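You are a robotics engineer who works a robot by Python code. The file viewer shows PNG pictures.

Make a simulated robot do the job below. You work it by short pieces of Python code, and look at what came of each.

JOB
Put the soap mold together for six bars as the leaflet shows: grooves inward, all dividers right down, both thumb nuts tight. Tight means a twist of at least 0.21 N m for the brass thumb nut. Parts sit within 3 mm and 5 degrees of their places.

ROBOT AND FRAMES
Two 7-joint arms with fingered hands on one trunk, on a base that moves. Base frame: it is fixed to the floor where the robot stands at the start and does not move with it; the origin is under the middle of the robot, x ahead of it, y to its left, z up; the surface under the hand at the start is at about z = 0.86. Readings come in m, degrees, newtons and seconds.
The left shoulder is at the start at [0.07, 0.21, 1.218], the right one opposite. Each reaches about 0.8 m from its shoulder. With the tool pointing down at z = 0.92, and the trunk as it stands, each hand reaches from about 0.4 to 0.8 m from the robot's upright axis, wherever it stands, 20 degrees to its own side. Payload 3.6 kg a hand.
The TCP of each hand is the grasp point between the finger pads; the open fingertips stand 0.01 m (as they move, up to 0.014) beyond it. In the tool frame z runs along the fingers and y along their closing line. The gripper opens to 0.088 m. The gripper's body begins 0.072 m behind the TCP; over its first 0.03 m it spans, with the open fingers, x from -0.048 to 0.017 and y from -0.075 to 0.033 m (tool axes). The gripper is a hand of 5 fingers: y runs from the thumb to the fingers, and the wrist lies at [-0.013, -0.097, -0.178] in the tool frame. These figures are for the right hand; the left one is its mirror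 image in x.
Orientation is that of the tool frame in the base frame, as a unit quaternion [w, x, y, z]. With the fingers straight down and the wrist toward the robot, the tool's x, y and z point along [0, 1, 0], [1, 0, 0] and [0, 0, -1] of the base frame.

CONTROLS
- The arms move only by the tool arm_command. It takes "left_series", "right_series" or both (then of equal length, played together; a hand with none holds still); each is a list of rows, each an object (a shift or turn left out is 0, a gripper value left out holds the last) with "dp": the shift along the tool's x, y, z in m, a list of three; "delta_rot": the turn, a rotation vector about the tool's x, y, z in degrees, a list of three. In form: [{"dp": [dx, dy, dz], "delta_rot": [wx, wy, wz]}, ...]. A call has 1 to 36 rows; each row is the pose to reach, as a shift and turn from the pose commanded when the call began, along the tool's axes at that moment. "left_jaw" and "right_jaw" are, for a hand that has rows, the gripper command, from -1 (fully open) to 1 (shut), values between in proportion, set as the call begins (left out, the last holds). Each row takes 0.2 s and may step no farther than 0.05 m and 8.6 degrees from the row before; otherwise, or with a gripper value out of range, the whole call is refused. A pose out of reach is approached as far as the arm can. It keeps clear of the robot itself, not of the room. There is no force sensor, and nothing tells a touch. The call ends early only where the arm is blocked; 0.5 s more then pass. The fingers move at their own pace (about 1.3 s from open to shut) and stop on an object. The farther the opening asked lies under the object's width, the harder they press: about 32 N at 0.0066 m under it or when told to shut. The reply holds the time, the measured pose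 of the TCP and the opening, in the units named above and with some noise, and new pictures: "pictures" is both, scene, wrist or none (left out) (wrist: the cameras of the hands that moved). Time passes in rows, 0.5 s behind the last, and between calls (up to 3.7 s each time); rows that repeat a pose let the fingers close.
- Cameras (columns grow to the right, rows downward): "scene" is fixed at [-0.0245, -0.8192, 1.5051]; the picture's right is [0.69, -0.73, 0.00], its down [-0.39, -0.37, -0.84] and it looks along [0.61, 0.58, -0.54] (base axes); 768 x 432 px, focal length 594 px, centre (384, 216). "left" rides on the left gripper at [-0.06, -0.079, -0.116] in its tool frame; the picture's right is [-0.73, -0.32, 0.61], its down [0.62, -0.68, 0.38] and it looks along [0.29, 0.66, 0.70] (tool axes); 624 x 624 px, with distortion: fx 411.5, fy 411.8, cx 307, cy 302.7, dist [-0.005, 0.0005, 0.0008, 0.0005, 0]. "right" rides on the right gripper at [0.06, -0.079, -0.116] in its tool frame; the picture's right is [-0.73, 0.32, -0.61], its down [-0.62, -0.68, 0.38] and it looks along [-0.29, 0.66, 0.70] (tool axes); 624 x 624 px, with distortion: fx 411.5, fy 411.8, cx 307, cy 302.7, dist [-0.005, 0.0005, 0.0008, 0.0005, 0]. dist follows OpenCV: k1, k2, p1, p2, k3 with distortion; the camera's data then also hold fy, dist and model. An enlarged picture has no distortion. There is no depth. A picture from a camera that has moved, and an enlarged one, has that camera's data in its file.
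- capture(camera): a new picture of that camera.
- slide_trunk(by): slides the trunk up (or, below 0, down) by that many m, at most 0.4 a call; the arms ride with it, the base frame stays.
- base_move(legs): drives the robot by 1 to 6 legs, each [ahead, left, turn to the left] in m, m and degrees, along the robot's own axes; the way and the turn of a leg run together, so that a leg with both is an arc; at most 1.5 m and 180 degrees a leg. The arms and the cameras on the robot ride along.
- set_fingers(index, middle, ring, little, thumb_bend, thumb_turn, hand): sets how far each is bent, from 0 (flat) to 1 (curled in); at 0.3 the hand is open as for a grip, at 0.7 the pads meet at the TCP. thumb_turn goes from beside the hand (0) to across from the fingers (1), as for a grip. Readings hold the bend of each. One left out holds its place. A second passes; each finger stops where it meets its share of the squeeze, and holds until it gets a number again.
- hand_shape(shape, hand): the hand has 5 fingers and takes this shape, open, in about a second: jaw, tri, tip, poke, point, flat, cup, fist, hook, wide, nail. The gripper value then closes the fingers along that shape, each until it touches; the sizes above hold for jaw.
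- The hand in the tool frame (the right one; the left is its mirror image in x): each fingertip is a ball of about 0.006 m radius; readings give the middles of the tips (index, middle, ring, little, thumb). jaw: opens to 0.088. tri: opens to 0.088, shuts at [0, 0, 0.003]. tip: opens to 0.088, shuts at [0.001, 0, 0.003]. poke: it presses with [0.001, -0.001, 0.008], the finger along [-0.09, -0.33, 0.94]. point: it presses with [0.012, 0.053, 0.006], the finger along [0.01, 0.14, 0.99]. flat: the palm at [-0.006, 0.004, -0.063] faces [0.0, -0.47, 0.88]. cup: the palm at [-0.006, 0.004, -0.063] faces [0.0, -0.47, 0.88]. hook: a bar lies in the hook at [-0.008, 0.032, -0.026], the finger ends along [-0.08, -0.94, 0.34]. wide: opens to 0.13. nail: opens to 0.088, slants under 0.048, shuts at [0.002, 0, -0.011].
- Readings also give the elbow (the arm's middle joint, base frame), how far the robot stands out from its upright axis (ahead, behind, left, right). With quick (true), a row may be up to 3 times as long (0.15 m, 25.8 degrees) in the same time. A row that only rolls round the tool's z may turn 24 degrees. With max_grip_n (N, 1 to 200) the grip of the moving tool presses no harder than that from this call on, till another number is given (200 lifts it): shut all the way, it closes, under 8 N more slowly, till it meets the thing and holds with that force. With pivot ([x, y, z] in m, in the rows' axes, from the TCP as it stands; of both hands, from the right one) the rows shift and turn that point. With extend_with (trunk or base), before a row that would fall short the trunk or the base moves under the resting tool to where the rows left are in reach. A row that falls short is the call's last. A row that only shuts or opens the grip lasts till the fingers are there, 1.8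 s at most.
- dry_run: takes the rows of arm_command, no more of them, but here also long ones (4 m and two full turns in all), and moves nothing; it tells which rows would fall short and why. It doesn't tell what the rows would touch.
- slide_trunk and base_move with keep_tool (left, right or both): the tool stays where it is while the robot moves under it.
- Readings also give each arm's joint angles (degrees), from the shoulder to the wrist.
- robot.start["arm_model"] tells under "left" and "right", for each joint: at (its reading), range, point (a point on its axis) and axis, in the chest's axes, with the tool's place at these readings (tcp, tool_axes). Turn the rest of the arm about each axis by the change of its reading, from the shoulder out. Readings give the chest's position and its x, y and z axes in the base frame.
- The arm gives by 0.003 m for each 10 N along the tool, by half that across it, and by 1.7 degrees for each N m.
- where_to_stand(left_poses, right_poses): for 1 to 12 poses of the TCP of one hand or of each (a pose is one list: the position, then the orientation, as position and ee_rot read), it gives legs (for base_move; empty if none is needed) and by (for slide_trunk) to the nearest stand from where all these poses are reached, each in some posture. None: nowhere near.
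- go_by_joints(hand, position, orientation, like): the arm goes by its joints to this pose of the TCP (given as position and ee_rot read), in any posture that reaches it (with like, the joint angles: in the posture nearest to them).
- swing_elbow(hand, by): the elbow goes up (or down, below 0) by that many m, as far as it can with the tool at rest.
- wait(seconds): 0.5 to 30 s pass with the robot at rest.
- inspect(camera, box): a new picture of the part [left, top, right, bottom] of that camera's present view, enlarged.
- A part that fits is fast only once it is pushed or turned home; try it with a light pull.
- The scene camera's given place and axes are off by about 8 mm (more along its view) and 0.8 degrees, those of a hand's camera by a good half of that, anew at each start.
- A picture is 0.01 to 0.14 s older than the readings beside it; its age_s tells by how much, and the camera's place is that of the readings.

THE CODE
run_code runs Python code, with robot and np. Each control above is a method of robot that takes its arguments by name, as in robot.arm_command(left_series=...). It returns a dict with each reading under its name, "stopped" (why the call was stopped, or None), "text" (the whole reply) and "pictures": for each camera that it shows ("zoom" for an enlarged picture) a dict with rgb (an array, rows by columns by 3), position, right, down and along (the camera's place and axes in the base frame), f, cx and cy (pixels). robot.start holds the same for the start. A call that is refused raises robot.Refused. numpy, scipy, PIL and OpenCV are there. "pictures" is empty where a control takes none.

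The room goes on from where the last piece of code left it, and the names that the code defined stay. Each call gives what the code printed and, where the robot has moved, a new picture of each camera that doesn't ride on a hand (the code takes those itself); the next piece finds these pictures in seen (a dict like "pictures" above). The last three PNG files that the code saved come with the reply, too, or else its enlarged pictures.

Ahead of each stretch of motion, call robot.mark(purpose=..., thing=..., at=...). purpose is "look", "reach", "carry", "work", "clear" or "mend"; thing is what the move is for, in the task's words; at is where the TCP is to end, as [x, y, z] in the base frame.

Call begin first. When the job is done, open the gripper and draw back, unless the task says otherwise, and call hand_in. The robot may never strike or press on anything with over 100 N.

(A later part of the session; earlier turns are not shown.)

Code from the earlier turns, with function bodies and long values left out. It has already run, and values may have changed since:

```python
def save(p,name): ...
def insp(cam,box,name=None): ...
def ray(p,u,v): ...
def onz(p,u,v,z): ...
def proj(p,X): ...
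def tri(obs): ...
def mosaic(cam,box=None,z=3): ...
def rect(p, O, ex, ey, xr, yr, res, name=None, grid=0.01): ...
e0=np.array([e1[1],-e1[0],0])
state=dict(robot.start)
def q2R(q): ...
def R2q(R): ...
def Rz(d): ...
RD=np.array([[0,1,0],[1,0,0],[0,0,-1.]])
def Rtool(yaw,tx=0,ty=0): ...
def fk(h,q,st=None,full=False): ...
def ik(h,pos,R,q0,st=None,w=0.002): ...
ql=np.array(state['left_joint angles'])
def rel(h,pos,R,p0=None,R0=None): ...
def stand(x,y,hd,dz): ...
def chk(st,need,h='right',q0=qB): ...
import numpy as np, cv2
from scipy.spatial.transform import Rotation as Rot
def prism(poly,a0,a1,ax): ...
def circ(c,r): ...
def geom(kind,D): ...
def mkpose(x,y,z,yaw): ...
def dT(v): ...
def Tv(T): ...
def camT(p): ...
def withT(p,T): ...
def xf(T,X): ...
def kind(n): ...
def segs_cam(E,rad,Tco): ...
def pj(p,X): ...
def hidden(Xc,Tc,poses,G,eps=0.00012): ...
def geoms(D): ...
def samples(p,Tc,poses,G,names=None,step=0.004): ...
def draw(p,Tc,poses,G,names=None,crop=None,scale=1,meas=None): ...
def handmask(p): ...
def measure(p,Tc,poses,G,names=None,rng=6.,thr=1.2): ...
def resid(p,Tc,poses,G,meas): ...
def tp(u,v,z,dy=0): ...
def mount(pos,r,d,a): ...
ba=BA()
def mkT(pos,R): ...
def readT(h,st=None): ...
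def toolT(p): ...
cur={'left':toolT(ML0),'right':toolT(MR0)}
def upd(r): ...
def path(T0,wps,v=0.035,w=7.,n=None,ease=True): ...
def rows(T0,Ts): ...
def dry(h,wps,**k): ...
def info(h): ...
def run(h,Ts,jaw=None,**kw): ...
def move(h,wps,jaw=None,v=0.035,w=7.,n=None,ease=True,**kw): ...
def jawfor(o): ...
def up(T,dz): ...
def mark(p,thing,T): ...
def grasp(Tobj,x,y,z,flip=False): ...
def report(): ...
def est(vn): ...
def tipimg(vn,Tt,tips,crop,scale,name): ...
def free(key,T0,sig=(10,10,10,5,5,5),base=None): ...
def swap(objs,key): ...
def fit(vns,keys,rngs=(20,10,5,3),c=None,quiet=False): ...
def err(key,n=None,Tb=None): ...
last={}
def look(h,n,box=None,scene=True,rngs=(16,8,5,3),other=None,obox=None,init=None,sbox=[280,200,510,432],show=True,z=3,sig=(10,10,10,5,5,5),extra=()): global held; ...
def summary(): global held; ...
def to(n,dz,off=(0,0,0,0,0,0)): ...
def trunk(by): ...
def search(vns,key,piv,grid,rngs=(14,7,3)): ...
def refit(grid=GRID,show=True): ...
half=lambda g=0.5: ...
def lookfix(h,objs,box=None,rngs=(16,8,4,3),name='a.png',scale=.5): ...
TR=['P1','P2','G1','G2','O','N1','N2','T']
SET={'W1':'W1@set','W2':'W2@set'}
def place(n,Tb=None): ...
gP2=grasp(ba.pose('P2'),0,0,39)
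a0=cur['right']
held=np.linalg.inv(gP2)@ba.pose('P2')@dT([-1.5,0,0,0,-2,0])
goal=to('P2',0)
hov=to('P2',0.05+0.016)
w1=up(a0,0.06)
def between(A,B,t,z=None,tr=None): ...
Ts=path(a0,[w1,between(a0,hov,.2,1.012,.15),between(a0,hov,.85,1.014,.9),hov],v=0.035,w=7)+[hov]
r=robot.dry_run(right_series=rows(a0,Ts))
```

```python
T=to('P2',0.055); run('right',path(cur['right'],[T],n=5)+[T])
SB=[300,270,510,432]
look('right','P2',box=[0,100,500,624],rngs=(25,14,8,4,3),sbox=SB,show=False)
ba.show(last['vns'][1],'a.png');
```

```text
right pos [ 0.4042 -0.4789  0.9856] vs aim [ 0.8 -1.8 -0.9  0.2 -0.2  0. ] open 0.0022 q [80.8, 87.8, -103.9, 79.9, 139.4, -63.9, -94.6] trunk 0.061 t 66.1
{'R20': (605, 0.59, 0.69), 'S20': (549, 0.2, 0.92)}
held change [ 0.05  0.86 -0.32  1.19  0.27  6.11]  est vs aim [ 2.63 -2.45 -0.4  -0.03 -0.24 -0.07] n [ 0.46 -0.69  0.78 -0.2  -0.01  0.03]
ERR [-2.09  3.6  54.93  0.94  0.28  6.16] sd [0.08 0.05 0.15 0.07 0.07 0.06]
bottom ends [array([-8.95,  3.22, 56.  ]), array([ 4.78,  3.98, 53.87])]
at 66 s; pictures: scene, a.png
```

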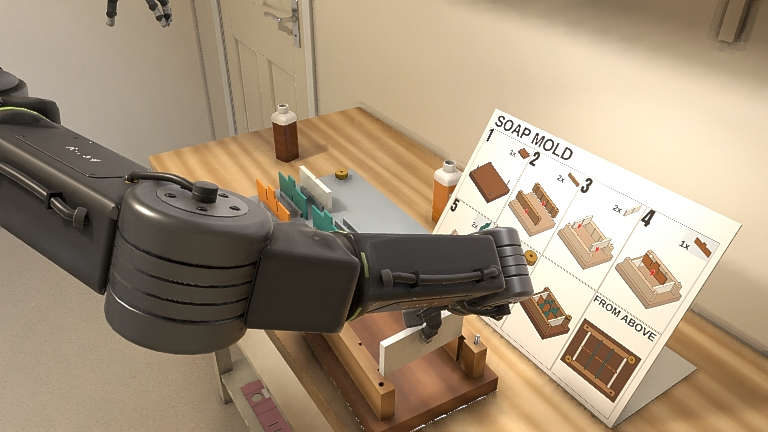

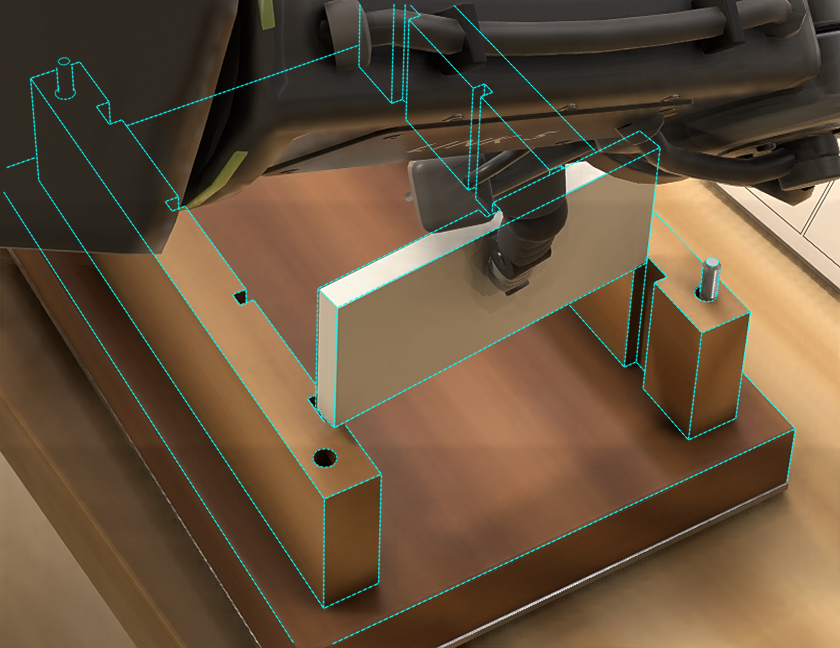

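```python
print(state['right_fingertips'],state['right_bend'],state['right_opening'])
for t in [state['right_fingertips'][i] for i in (0,1,4)]: print(xf(np.linalg.inv(held),np.array(t))*1e3)
print(Tv(np.linalg.inv(np.linalg.inv(gP2)@ba.pose('P2'))@held))
ba.show(last['vn'],'a.png',scale=.7); insp('right',[230,280,400,480],'b.png');
```

```text
[[0.0081, 0.0044, 0.0035], [-0.0086, 0.0068, 0.0045], [-0.0212, -0.0037, -0.0556], [-0.031, -0.0053, -0.0587], [-0.0029, -0.0108, 0.0017]] [0.69, 0.69, 1.0, 1.0, 0.65, 1.0] 0.0022
[ 9.4413  9.1687 34.6445]
[ 8.0869 -7.6611 33.8859]
[-7.9458  1.906  35.1166]
[-5.7523 -2.9084  1.6003  0.6645  5.0186 13.0308]
at 66 s; pictures: a.png, b.png
```

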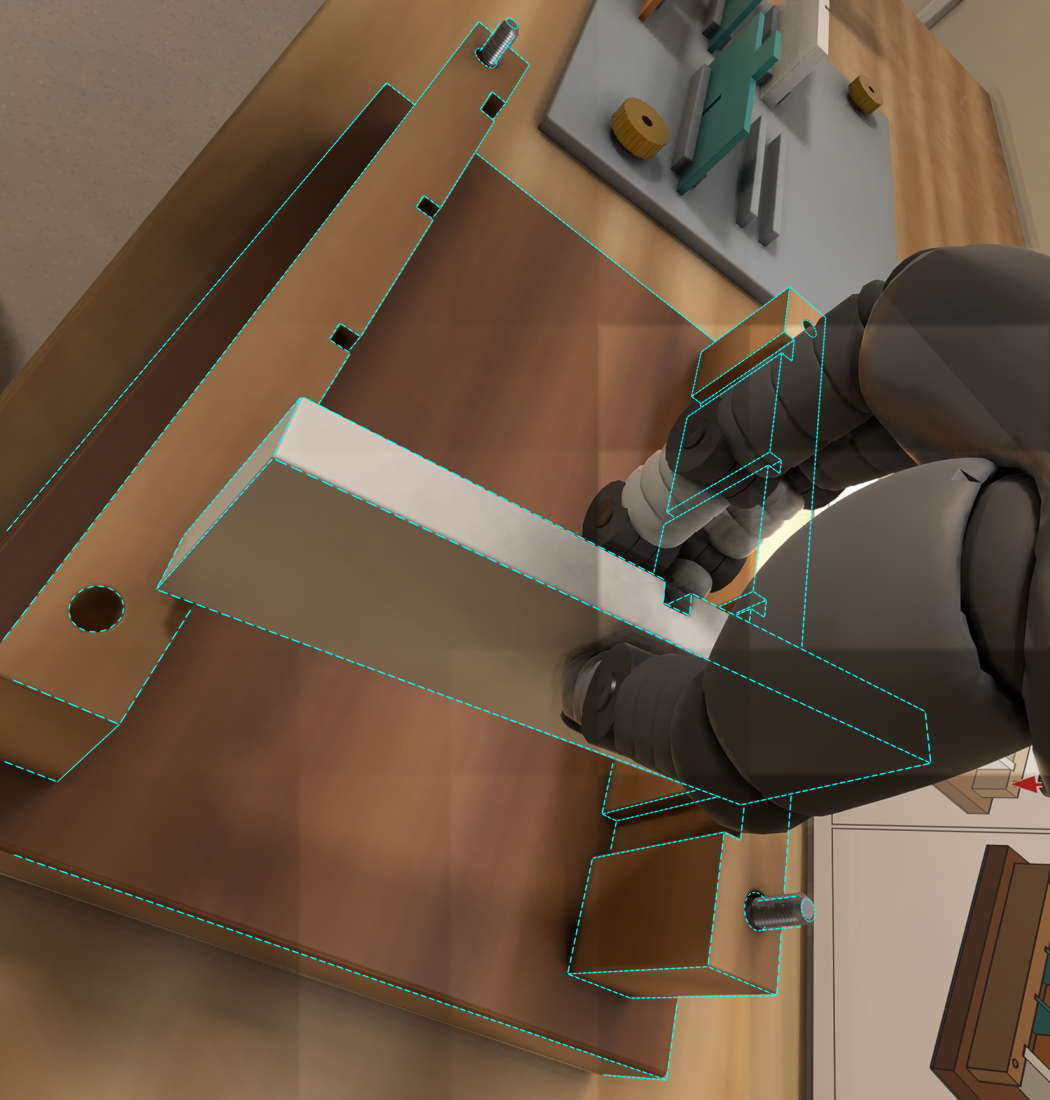

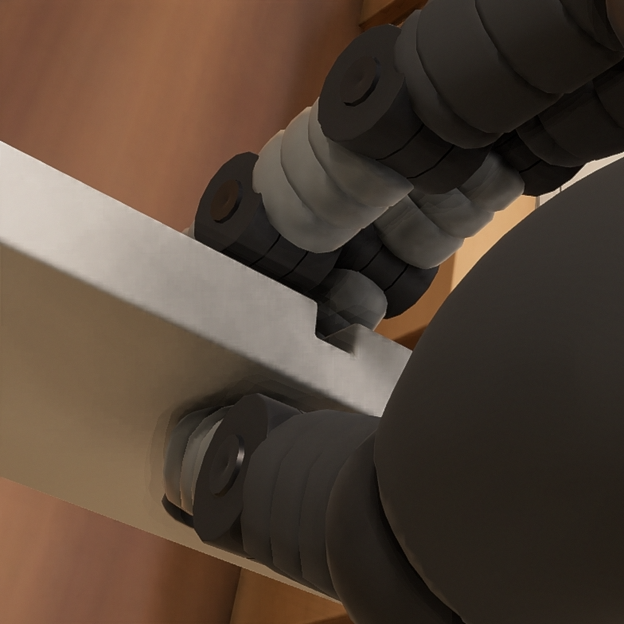

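```python
T=to('P2',0.0545); run('right',path(cur['right'],[T],n=4)+[T])
look('right','P2',box=[0,100,500,624],rngs=(25,14,8,4,3),sbox=SB,show=False)
print(state['right_fingertips'],state['right_bend'])
ba.show(last['vns'][1],'a.png');
```

```text
right pos [ 0.407  -0.4783  0.9842] vs aim [-1.2 -0.1  0.4  0.4  0.1  0.1] open 0.0011 q [80.4, 89.8, -103.6, 83.1, 139.2, -58.1, -90.0] trunk 0.061 t 67.4
{'R21': (619, 0.46, 0.73), 'S21': (521, 0.18, 0.96)}
held change [-0.21  1.26 -0.22 -0.08  0.06 -6.26]  est vs aim [-0.03 -0.06 -0.26  0.24  0.14  0.05] n [ 0.63  0.99  0.06 -0.08  0.1  -0.08]
ERR [-0.43  1.38 54.54  0.11  0.26 -6.29] sd [0.05 0.04 0.08 0.05 0.05 0.04]
bottom ends [array([ 6.58,  1.  , 54.65]), array([-7.45,  1.77, 54.43])]
[[0.0083, 0.0034, 0.0044], [-0.0092, 0.0061, 0.0036], [-0.0212, -0.0037, -0.0556], [-0.031, -0.0053, -0.0587], [-0.0009, -0.0122, 0.0023]] [0.68, 0.69, 1.0, 1.0, 0.65, 1.0]
at 67 s; pictures: scene, a.png
```

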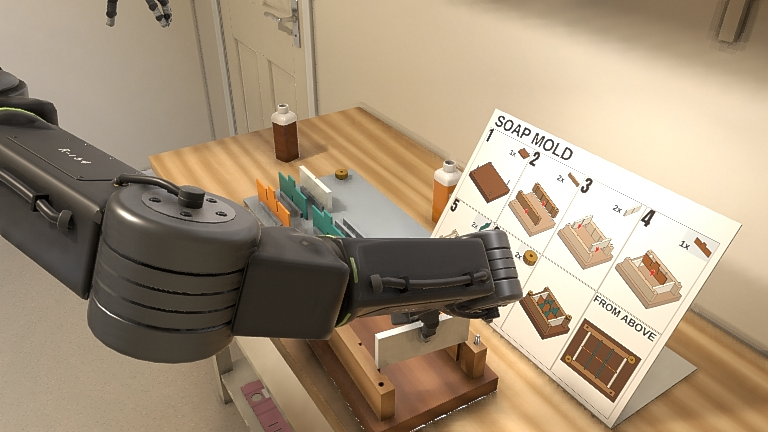

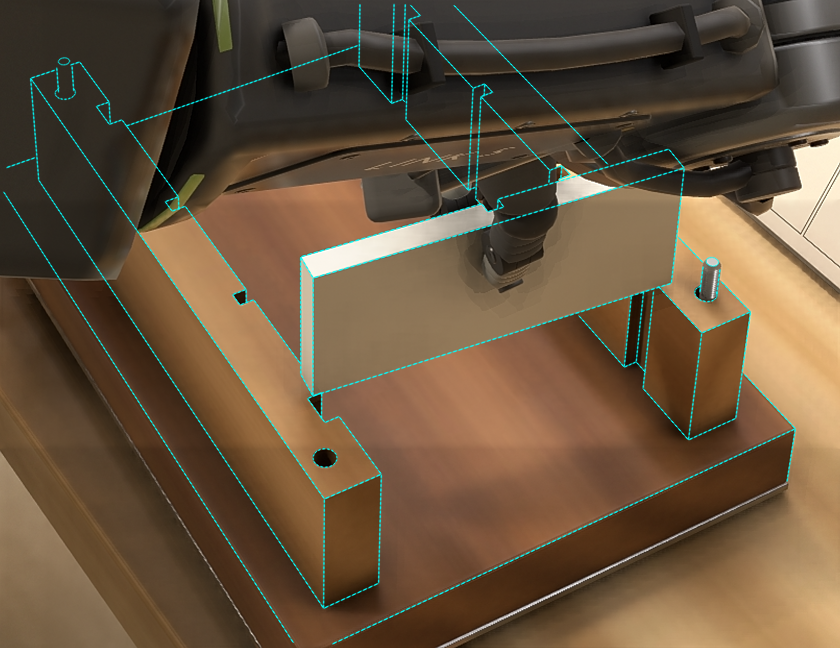

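```python
T=to('P2',0.0545); run('right',path(cur['right'],[T],n=4)+[T],max_grip_n=7)
look('right','P2',box=[0,100,500,624],rngs=(25,14,8,4,3),sbox=SB,show=False)
def tipinfo(h):
    print(state[h+'_bend'],state[h+'_opening'],[np.round(xf(np.linalg.inv(held),np.array(state[h+'_fingertips'][i]))*1e3,1).tolist() for i in (0,1,4)], 'in hand',np.round(Tv(mkT([0,0,0],RD.T).T@held)[3:],1) if 0 else np.round(np.degrees(Rot.from_matrix(RD@held[:3,:3]).as_rotvec()),1))
tipinfo('right')
ba.show(last['vns'][1],'a.png');
```

```text
right pos [ 0.4081 -0.4783  0.985 ] vs aim [-1.2  0.1 -0.1  0.2  0.1  0.2] open 0.0019 q [79.9, 87.3, -103.2, 79.3, 140.3, -63.3, -95.4] trunk 0.061 t 68.6
{'R22': (604, 0.64, 0.7), 'S22': (527, 0.19, 0.92)}
held change [ 2.29  0.79 -1.48 -0.06 -2.8  -4.69]  est vs aim [-0.05 -0.21  0.82 -0.01  0.14  0.29] n [ 0.12  1.08  1.28 -0.13 -0.03  0.06]
ERR [ 2.17  0.88 52.18  0.1  -2.83 -4.97] sd [0.15 0.07 0.2  0.11 0.08 0.09]
bottom ends [array([ 7.71,  0.64, 52.43]), array([-3.36,  1.12, 51.94])]
[0.66, 0.7, 1.0, 1.0, 0.65, 1.0] 0.0019 [[7.5, 8.8, 35.0], [8.5, -6.8, 36.9], [-10.9, 1.1, 36.3]] in hand [0.2 2.3 2.1]
at 69 s; pictures: scene, a.png
```

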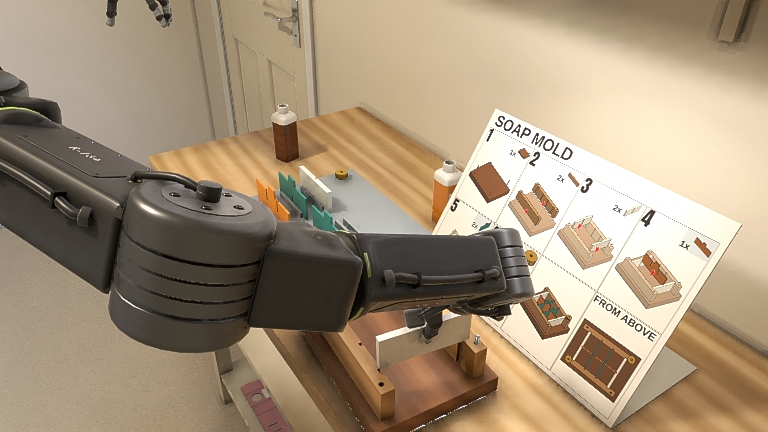

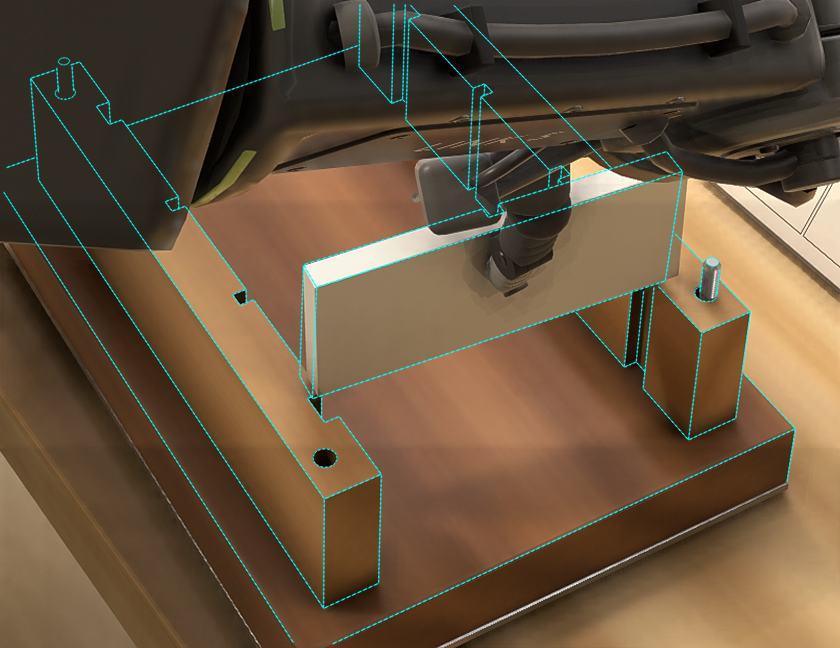

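```python
GR=[(x,0,0,0,b,c) for x in (-2,0) for b in (-3,0,3) for c in (-3,0,3)]
refit(GR); tipinfo('right')
```

```text
search best 175 (-2, 0, 0, 0, 3, -3)
{'R22': (626, 0.49, 0.7), 'S22': (542, 0.19, 0.96)}
held change [-1.2  -2.28  1.58 -2.88  0.16 -1.94]  est vs aim [-0.11 -0.06 -0.07  0.02  0.08 -0.  ] n [ 0.    1.02  1.21 -0.11  0.06  0.06]
ERR [ 0.62 -1.33 53.76 -2.65 -2.53 -6.96] sd [0.05 0.04 0.08 0.06 0.05 0.04]
bottom ends [array([ 8.44, -1.87, 50.98]), array([-7.2 , -0.79, 56.53])]
[0.66, 0.7, 1.0, 1.0, 0.65, 1.0] 0.0019 [[8.3, 9.7, 34.0], [9.8, -6.0, 35.1], [-9.9, 1.3, 34.8]] in hand [-2.7  2.4  0.2]
at 69 s; pictures: a.png, b.png
```

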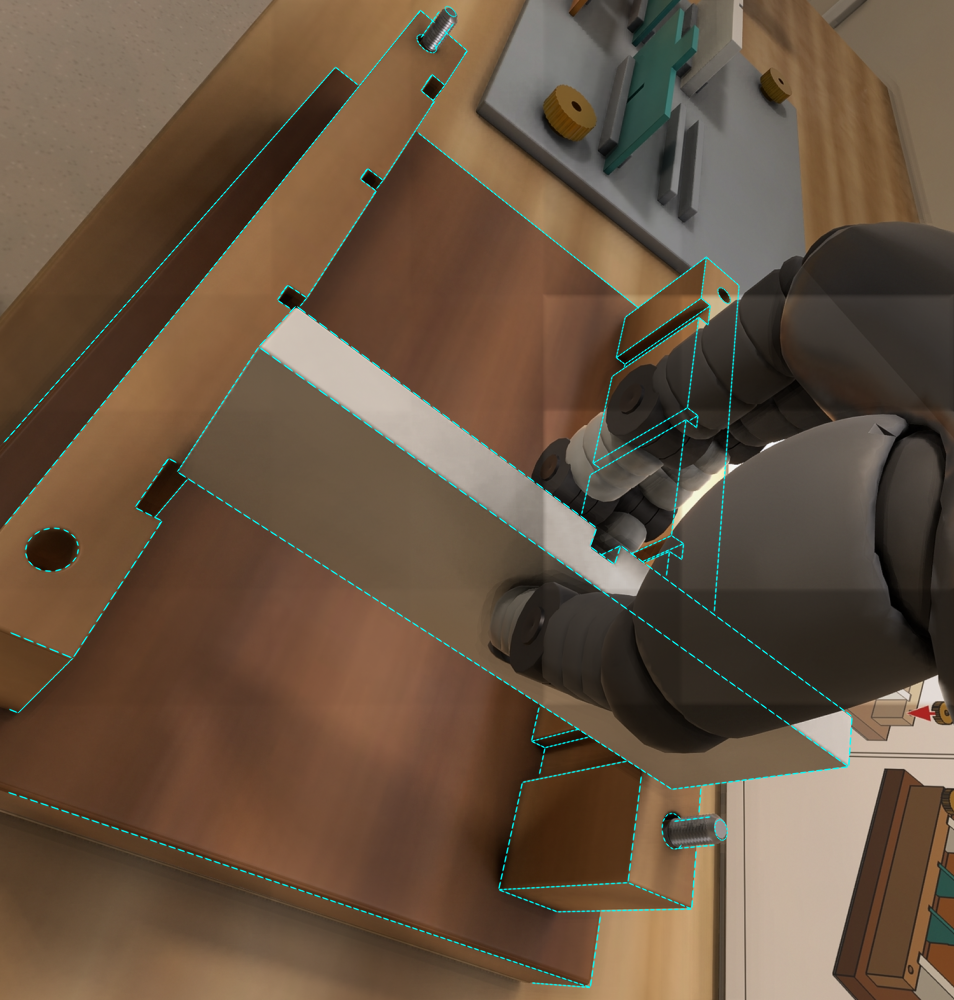

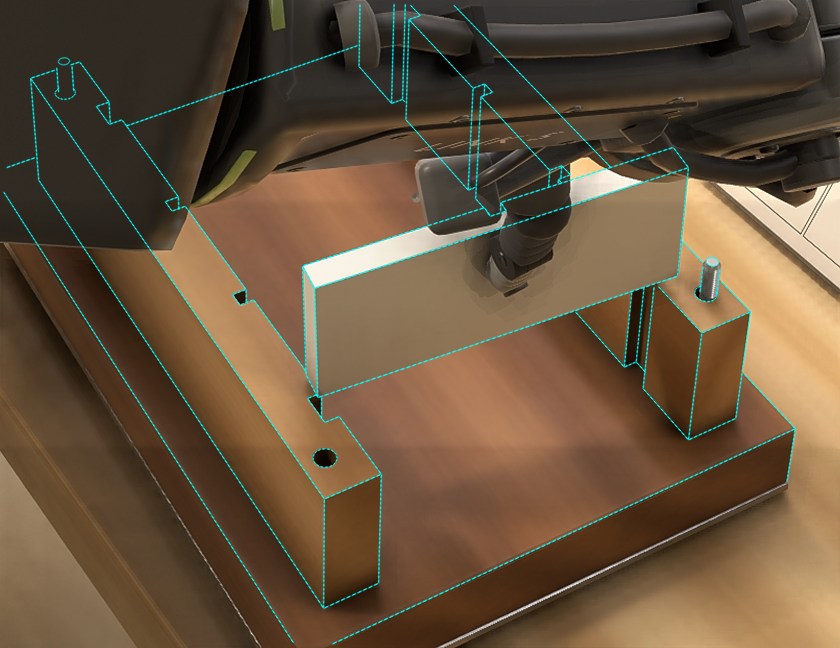

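```python
_look=look
def see(h,n,box=[0,100,500,624],grid=None,**k):
    global held
    h0=held.copy(); c0=cur[h].copy()
    import io,contextlib
    with contextlib.redirect_stdout(io.StringIO()): _look(h,n,box=box,rngs=(20,12,7,4),show=False,**k)
    T1=ba.pose(last['key']); Tp=est(last['vn'])@h0
    free(last['key'],Tp,ba.prior['f:'+last['key']][1])
    P=np.eye(4); P[:3,3]=xf(np.linalg.inv(Tp),est(last['vn'])[:3,3])
    g=[Tv(np.linalg.inv(P)@np.linalg.inv(Tp)@T1@P)]+(grid or [(0,0,0,a,b,c) for a,b in ((0,0),(3,0),(-3,0),(0,3),(0,-3)) for c in (-6,-3,0,3,6)])
    search(last['vns'],last['key'],est(last['vn'])[:3,3],g)
    fit(last['vns'],last['keys'],(6,4,3)); held=h0; cur[h]=c0; summary(); tipinfo(h)
T=to('P2',0.0535); run('right',[up(T,0)@np.eye(4)] if 0 else path(cur['right'],[T],n=4)+[T])
see('right','P2',sbox=SB)
ba.show(last['vns'][1],'a.png');
```

```text
right pos [ 0.4096 -0.4775  0.9842] vs aim [-2.2  0.5 -0.5  0.4 -0.3 -0.3] open 0.0022 q [80.5, 83.5, -102.5, 75.6, 136.4, -70.3, -96.6] trunk 0.061 t 69.7
search best 199 (0, 0, 0, 0, 3, -3)
{'R23': (645, 0.49, 0.73), 'S23': (611, 0.18, 0.95)}
held change [ 0.06  0.32 -0.03  0.6   0.11  1.23]  est vs aim [-0.7   0.16 -0.39  0.15 -0.23 -0.25] n [-0.8  -0.17  1.31 -0.12  0.15  0.15]
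ERR [ 0.11 -0.57 53.84  0.36  0.26  1.47] sd [0.05 0.05 0.07 0.06 0.05 0.04]
bottom ends [array([-1.53, -0.59, 54.25]), array([ 1.75, -0.55, 53.43])]
[0.67, 0.7, 1.0, 1.0, 0.65, 1.0] 0.0022 [[8.4, 9.5, 34.0], [9.6, -5.8, 35.3], [-10.0, 1.5, 34.8]] in hand [-2.1  2.5  1.4]
at 70 s; pictures: scene, a.png
```

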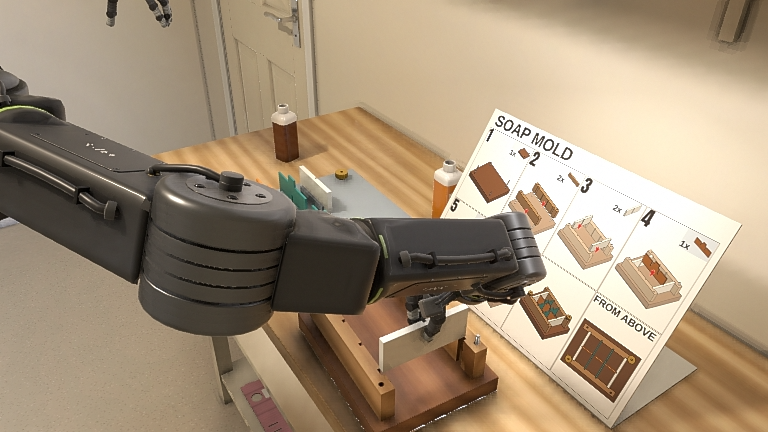

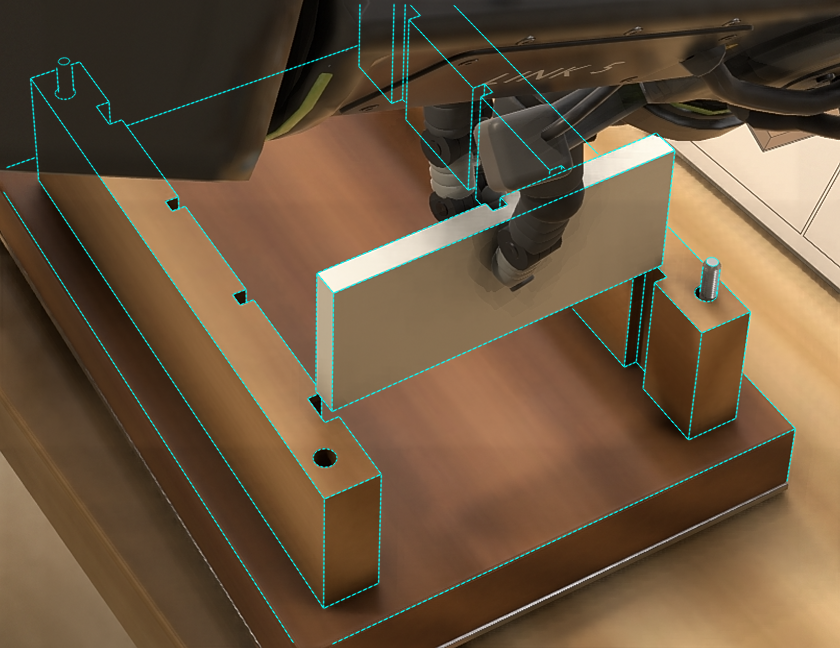

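```python
T=to('P2',0.052,(0,0.1,0,0,0,-0.1)); run('right',[T,T,up(T,-0.002),up(T,-0.004),up(T,-0.006)])
see('right','P2',sbox=SB)
ba.show(last['vns'][1],'a.png');
```

```text
right pos [ 0.4078 -0.4772  0.9776] vs aim [-0.5  0.5 -1.3  0.1  0.  -0.1] open 0.0022 q [79.3, 83.7, -102.8, 75.9, 137.7, -68.2, -97.0] trunk 0.061 t 71.0
search best 187 (0, 0, 0, -3, 0, -3)
{'R24': (637, 0.54, 0.75), 'S24': (578, 0.19, 0.94)}
held change [ 0.02 -0.19 -0.29  0.03  0.24  0.08]  est vs aim [ 0.39  0.88 -0.37 -0.11  0.21 -0.22] n [ 0.11 -0.58 -0.18 -0.12  0.16 -0.04]
ERR [ 0.98  0.38 46.12  0.23  0.11  0.2 ] sd [0.05 0.05 0.08 0.07 0.05 0.04]
bottom ends [array([ 0.76,  0.38, 46.38]), array([ 1.2 ,  0.38, 45.87])]
[0.67, 0.7, 1.0, 1.0, 0.65, 1.0] 0.0022 [[8.2, 9.7, 34.3], [9.5, -5.6, 35.6], [-10.2, 1.7, 35.1]] in hand [-2.1  2.8  1.5]
at 71 s; pictures: scene, a.png
```

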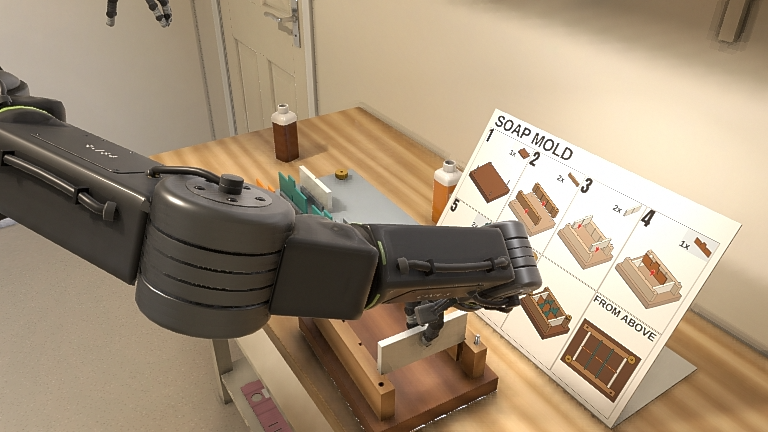

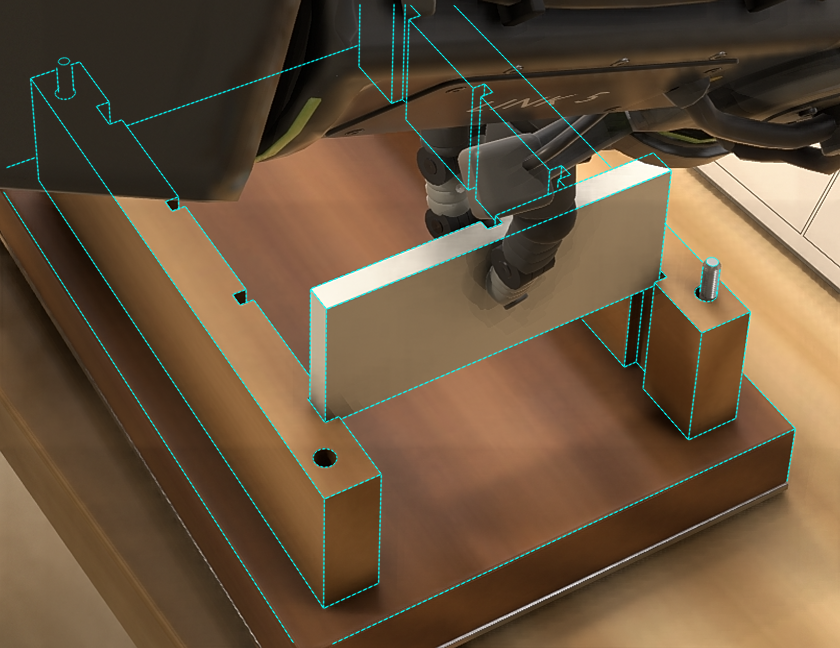

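```python
mark('work','end plate',to('P2',0))
T1=to('P2',0.038); T=to('P2',-0.002,(-0.3,0,0,0,0,0)); run('right',path(cur['right'],[T1,T],n=8))
see('right','P2',sbox=SB)
ba.show(last['vns'][0],'a.png',scale=.6);ba.show(last['vns'][1],'b.png');
```

```text
right pos [ 0.4064 -0.4782  0.9302] vs aim [ 0.5 -0.4 -1.6 -0.  -0.5  0.1] open 0.0028 q [72.1, 79.8, -103.9, 70.8, 143.4, -63.5, -104.6] trunk 0.062 t 73.1
search best 104 (0, 0, 0, 0, 3, 0)
{'R25': (501, 0.36, 0.8), 'S25': (511, 0.23, 0.79)}
held change [ 0.79 -1.32 -0.45 -0.08  0.07 -0.22]  est vs aim [ 1.4   0.12 -1.01 -0.14 -0.35  0.14] n [ 0.25  0.3   0.88 -0.14  0.11 -0.07]
ERR [ 0.67 -0.19 -1.38 -0.43 -0.05 -0.38] sd [0.82 0.54 0.51 0.26 0.56 0.18]
bottom ends [array([ 1.09, -0.19, -1.85]), array([ 0.25, -0.18, -0.9 ])]
[0.67, 0.7, 1.0, 1.0, 0.65, 1.0] 0.0028 [[7.4, 11.0, 34.8], [8.6, -4.3, 36.1], [-9.1, 3.3, 35.1]] in hand [-2.2  2.8  1.3]
at 73 s; pictures: scene, a.png, b.png
```

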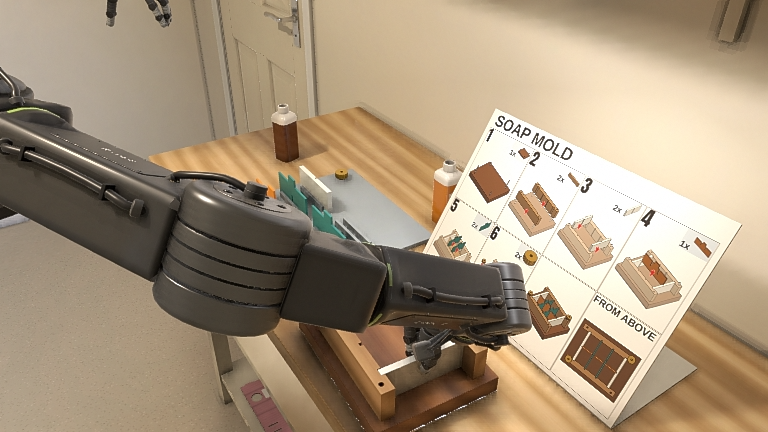

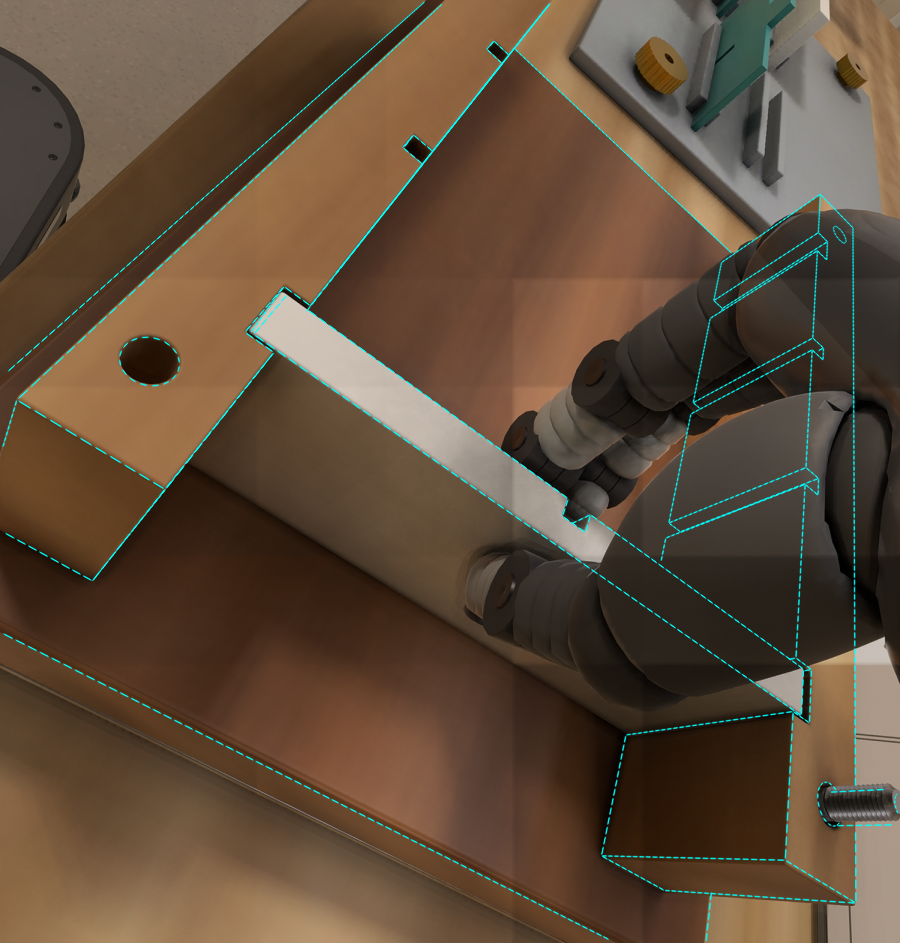

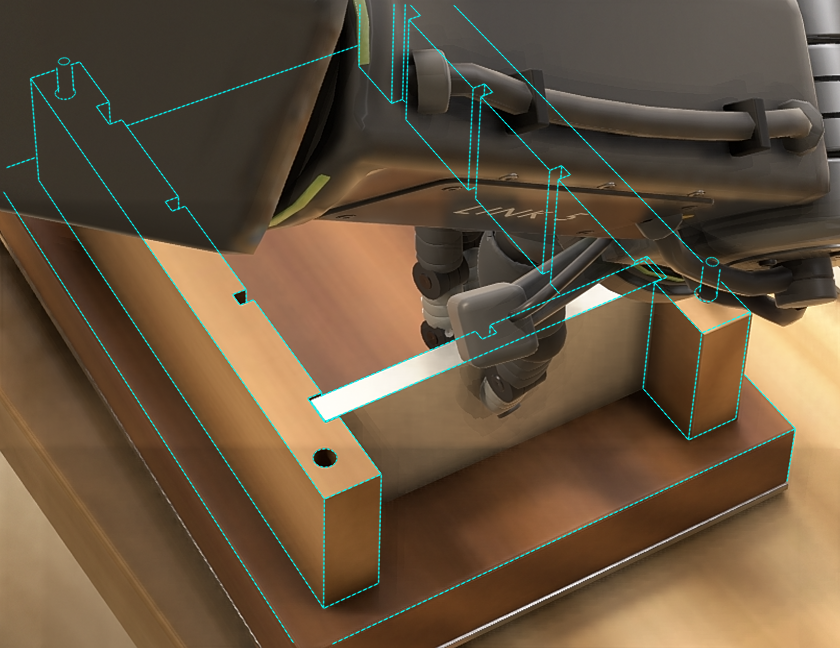

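```python
nR=[('orange',[0.538,0.014,0.93],-14,0,0),('orangeh',[0.538,0.014,1.0],-14,0,0),('G1',[0.59,0.02,0.93],-14,0,0),('mid',[0.431,-0.405,1.02],-17,0,0),('g1',[0.438,-0.381,1.01],78,0,0),('g2',[0.423,-0.43,1.01],78,0,0),('N2',[0.504,-0.177,0.88],-14,0,0),('FR',[0.471,-0.52,0.955],-90,0,0),('FR',[0.471,-0.52,0.955],60,0,0),('NL',[0.39,-0.29,0.955],-60,0,0),('NL',[0.39,-0.29,0.955],110,0,0)]
nL=[('endL',[0.454,-0.329,0.93],-107,0,0),('endL-',[0.454,-0.329,0.99],-114,0,0),('endL+',[0.454,-0.329,0.99],-100,0,0),('P1',[0.639,0.007,0.91],-14,0,0),('nutL',[0.7385,0.037,0.88],-14,0,0),('NL',[0.39,-0.29,0.955],-150,0,0),('NL',[0.39,-0.29,0.955],-20,0,0)]
for s in [(0.03,-0.03,-11,0.06),(0.03,-0.03,-11,0.02),(0.035,-0.03,-14,0.06),(0.04,-0.01,-15,0.06),(0.03,-0.045,-10,0.06)]:
    st=stand(*s); print(s,'\n  R',chk(st,nR),'\n  L',chk(st,nL,'left',ql))
print(state['stands out'],state['robot x, y, heading'])
p=ba.pic('R19')
for z in (0.2,0.3,0.4): print([np.round(onz(p,u*1.872,v*1.872,z),3) for u,v in [(0,165),(75,215),(98,265),(80,320),(0,440)]])
```

```text
(0.03, -0.03, -11, 0.06) 
  R orange:9/j6 orangeh:11/j6 G1:9/j2 mid:16/j4 g1:17/j6 g2:14/j6 N2:11/j6 FR:4/j6 FR:15/j6 NL:0/j3 NL:16/j6 
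  L endL:13/j2 endL-:13/j2 endL+:17/j2 P1:25/j6 nutL:37/j6 NL:11/j2 NL:5/j2
(0.03, -0.03, -11, 0.02) 
  R orange:10/j6 orangeh:11/j2 G1:10/j2 mid:14/j6 g1:15/j6 g2:10/j6 N2:11/j6 FR:3/j6 FR:13/j6 NL:0/j3 NL:14/j6 
  L endL:14/j2 endL-:14/j2 endL+:17/j2 P1:24/j6 nutL:33/j6 NL:12/j6 NL:5/j2
(0.035, -0.03, -14, 0.06) 
  R orange:9/j6 orangeh:8/j2 G1:6/j2 mid:17/j6 g1:17/j6 g2:14/j6 N2:11/j6 FR:5/j6 FR:14/j6 NL:2/j3 NL:16/j6 
  L endL:18/j2 endL-:18/j2 endL+:22/j2 P1:24/j6 nutL:36/j6 NL:15/j6 NL:7/j2
(0.04, -0.01, -15, 0.06) 
  R orange:9/j6 orangeh:11/j2 G1:9/j2 mid:19/j4 g1:16/j6 g2:12/j6 N2:12/j6 FR:5/j6 FR:12/j6 NL:2/j3 NL:14/j6 
  L endL:15/j2 endL-:16/j2 endL+:19/j2 P1:23/j6 nutL:35/j6 NL:14/j2 NL:5/j2
(0.03, -0.045, -10, 0.06) 
  R orange:9/j6 orangeh:10/j2 G1:8/j2 mid:14/j4 g1:19/j6 g2:15/j6 N2:10/j6 FR:4/j6 FR:17/j6 NL:0/j3 NL:17/j6 
  L endL:15/j2 endL-:15/j2 endL+:18/j2 P1:26/j6 nutL:37/j6 NL:13/j6 NL:6/j2
[0.538, 0.267, 0.569, 0.645] [-0.0034, -0.0002, -0.2]
[array([0.041, 0.261, 0.2  ]), array([0.144, 0.246, 0.2  ]), array([0.201, 0.183, 0.2  ]), array([0.218, 0.083, 0.2  ]), array([ 0.213, -0.125,  0.2  ])]
[array([0.073, 0.175, 0.3  ]), array([0.165, 0.161, 0.3  ]), array([0.216, 0.106, 0.3  ]), array([0.231, 0.016, 0.3  ]), array([ 0.227, -0.169,  0.3  ])]
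[array([0.106, 0.089, 0.4  ]), array([0.186, 0.077, 0.4  ]), array([0.23 , 0.028, 0.4  ]), array([ 0.244, -0.05 ,  0.4  ]), array([ 0.24 , -0.213,  0.4  ])]
at 73 s; pictures: none, as the robot has not moved
```

```python
a0=cur['right']; top=mkT(a0[:3,3]+[0.01,-0.005,0.125],Rtool(68))
mark('clear','end plate',top)
run('right',[a0],jaw=jawfor(0.028))
move('right',[up(a0,0.04),top],v=0.035)
gP1=grasp(ba.pose('P1'),0,0,39)
mark('reach','second end plate',gP1)
r=robot.base_move(legs=[[0.04,-0.02,-12.3]]); upd(r); print(state['robot x, y, heading'])
for h in cur: cur[h]=readT(h); info(h)
free('P2@set',place('P2'),sig=(1,1,.3,.1,1,.5))
TR=['P1','G1','G2','O','N1','N2','T']; FIX=['B','W2@set','W1@set','P2@set']
vr=lookfix('right',FIX+TR,rngs=(30,16,8,4),name='a.png'); vl=lookfix('left',TR,rngs=(30,16,8,4),name='b.png')
```

```text
right pos [ 0.4063 -0.4784  0.9273] vs aim [-1.  -0.9  2.3  0.2  0.1 -0. ] open 0.0278 q [72.0, 79.8, -103.9, 70.8, 143.4, -63.4, -104.7] trunk 0.061 t 74.7
right pos [ 0.4185 -0.4843  1.0528] vs aim [-3.3 -0.7  1.9  0.4 -0.1  0. ] open 0.0278 q [84.1, 88.0, -92.5, 81.7, 127.7, -73.9, -82.3] trunk 0.061 t 76.3
[0.0422, -0.0227, -12.1]
left pos [0.5583 0.1613 1.2095] vs aim [0. 0. 0. 0. 0. 0.] open 0.0877 q [115.7, 77.3, -99.0, 110.7, 108.2, -66.5, -11.5] trunk 0.061 t 78.3
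right pos [ 0.346  -0.5853  1.0529] vs aim [ 0. -0.  0.  0.  0.  0.] open 0.0278 q [84.1, 88.0, -92.5, 81.7, 127.8, -73.9, -82.4] trunk 0.061 t 78.3
{'R26': (1544, 0.27, 0.9)}
R26 est vs aim [ 1.27  1.04 -0.55 -0.1  -0.09 -0.01] n [ 1.17 -0.28  1.99 -0.17 -0.17 -0.06]
{'L27': (1012, 0.27, 0.91)}
L27 est vs aim [-0.59 -0.89 -0.78 -0.23 -0.22  0.19] n [ 0.7  -1.15 -0.14 -0.18 -0.17 -0.04]
at 78 s; pictures: scene, a.png, b.png
```

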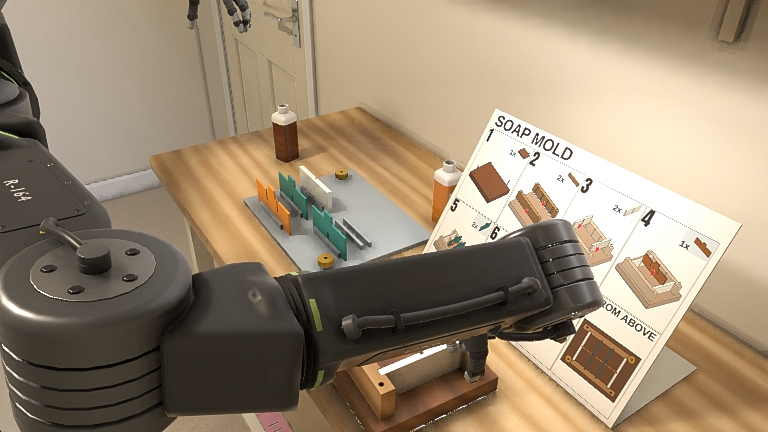

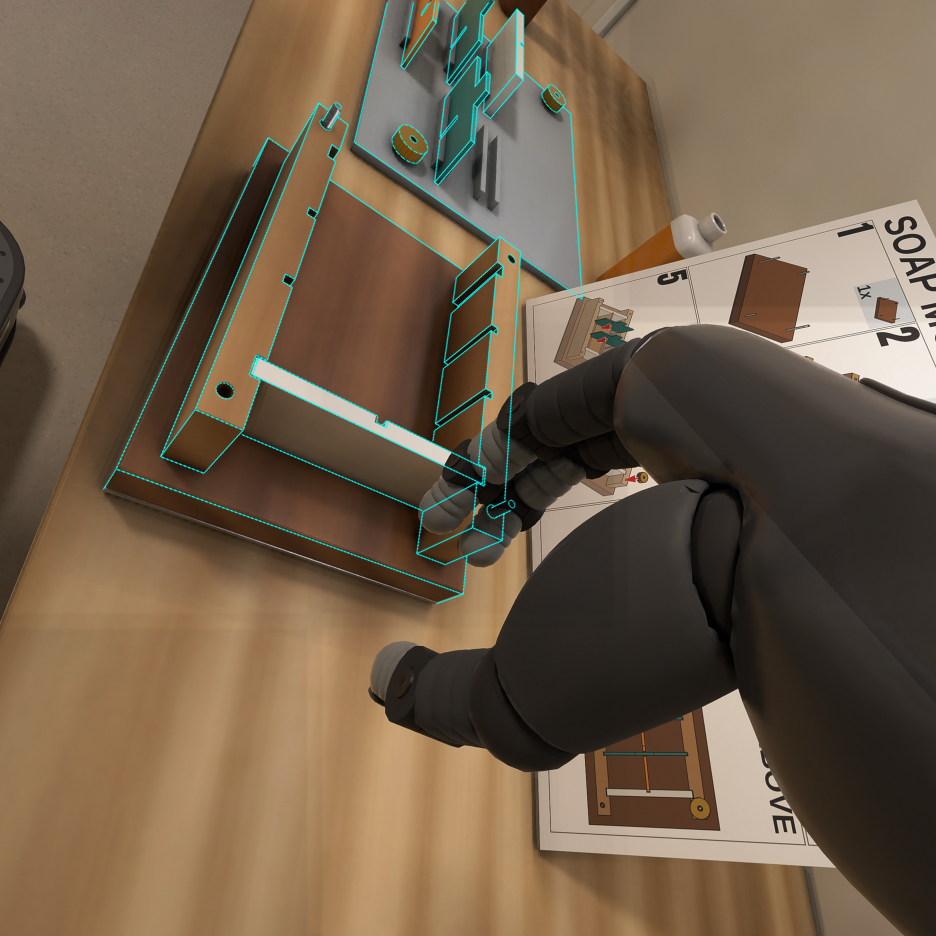

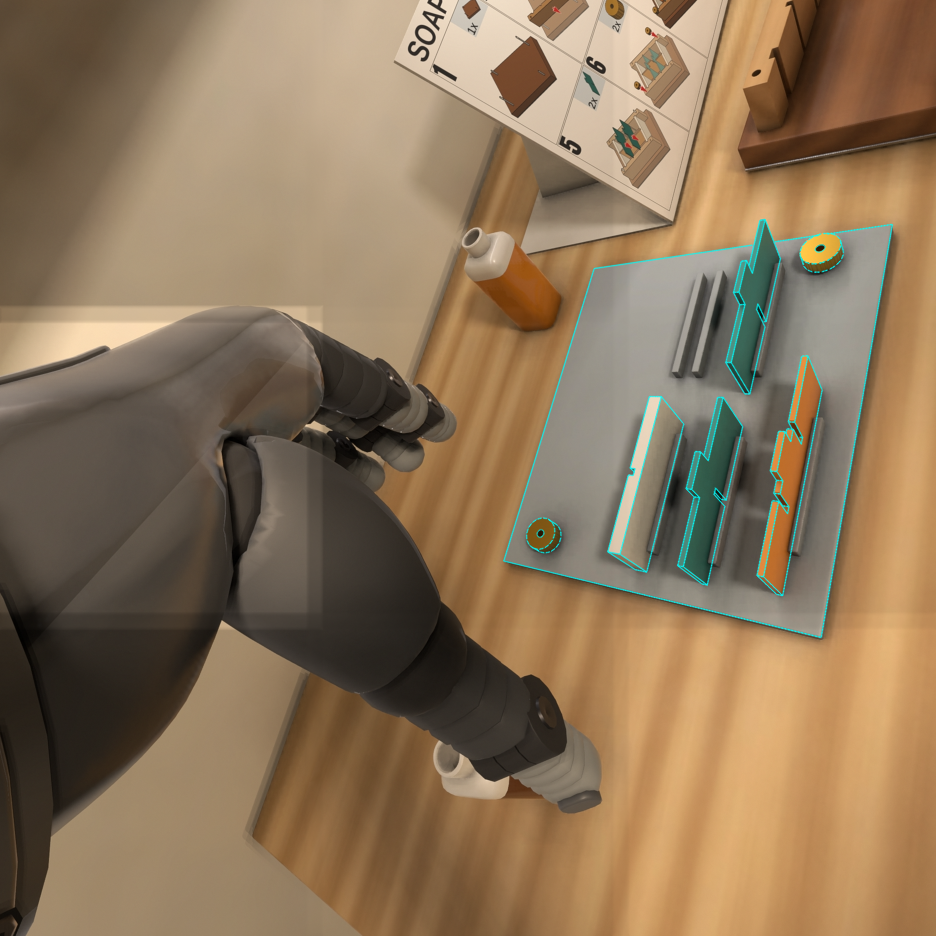

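```python
fit([vr],['n:'+vr,'f:W1@set','f:W2@set','f:P2@set'],(4,3)); print(err('W1@set'),err('W2@set'),err('P2@set'))
pre=up(gP1,0.04)
Ts=path(cur['left'],[up(pre,0.05)@dT([8,-12,0,0,0,0]),pre],v=0.036)+[pre]
print(len(Ts),robot.dry_run(left_series=rows(cur['left'],Ts))['text'].split('\n')[0])
mark('reach','second end plate',gP1)
r=robot.hand_shape(shape='tri',hand='left'); upd(r)
run('left',Ts,jaw=jawfor(0.034))
vl=lookfix('left',TR,name=None); print(state['left_fingertips'])
tipsL=[state['left_fingertips'][i] for i in (0,1,4)]
ba.show(vl,'a.png',scale=.5); tipimg(vl,est(vl),tipsL,[750,880,1190,1500],1.5,'b.png')
```

```text
{'R26': (1532, 0.21, 0.95)}
[-0.0034  0.1612  0.004  -0.0014 -0.0061  0.0686] [ 0.1022 -0.0687 -0.0002  0.0005 -0.0009  0.0316] [ 0.14    0.8715 -0.1747 -0.0067 -0.4111  0.1704]
12 every row is in reach
left pos [0.6394 0.0054 0.9486] vs aim [-1.7  1.   0.7  0.   0.3 -0.1] open 0.0334 q [86.2, 39.4, -112.6, 96.8, 43.0, -51.6, 79.5] trunk 0.062 t 82.3
{'L28': (318, 0.26, 0.83)}
L28 est vs aim [-0.19 -1.58 -0.99 -0.03  0.23 -0.  ] n [ 1.61 -2.   -0.96 -0.07 -0.05  0.01]
[[-0.0072, 0.0227, 0.0034], [0.0065, 0.0229, 0.0026], [0.0209, -0.0058, -0.0463], [0.0294, -0.0065, -0.0518], [0.0004, -0.024, 0.0029]]
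at 82 s; pictures: scene, a.png, b.png
```

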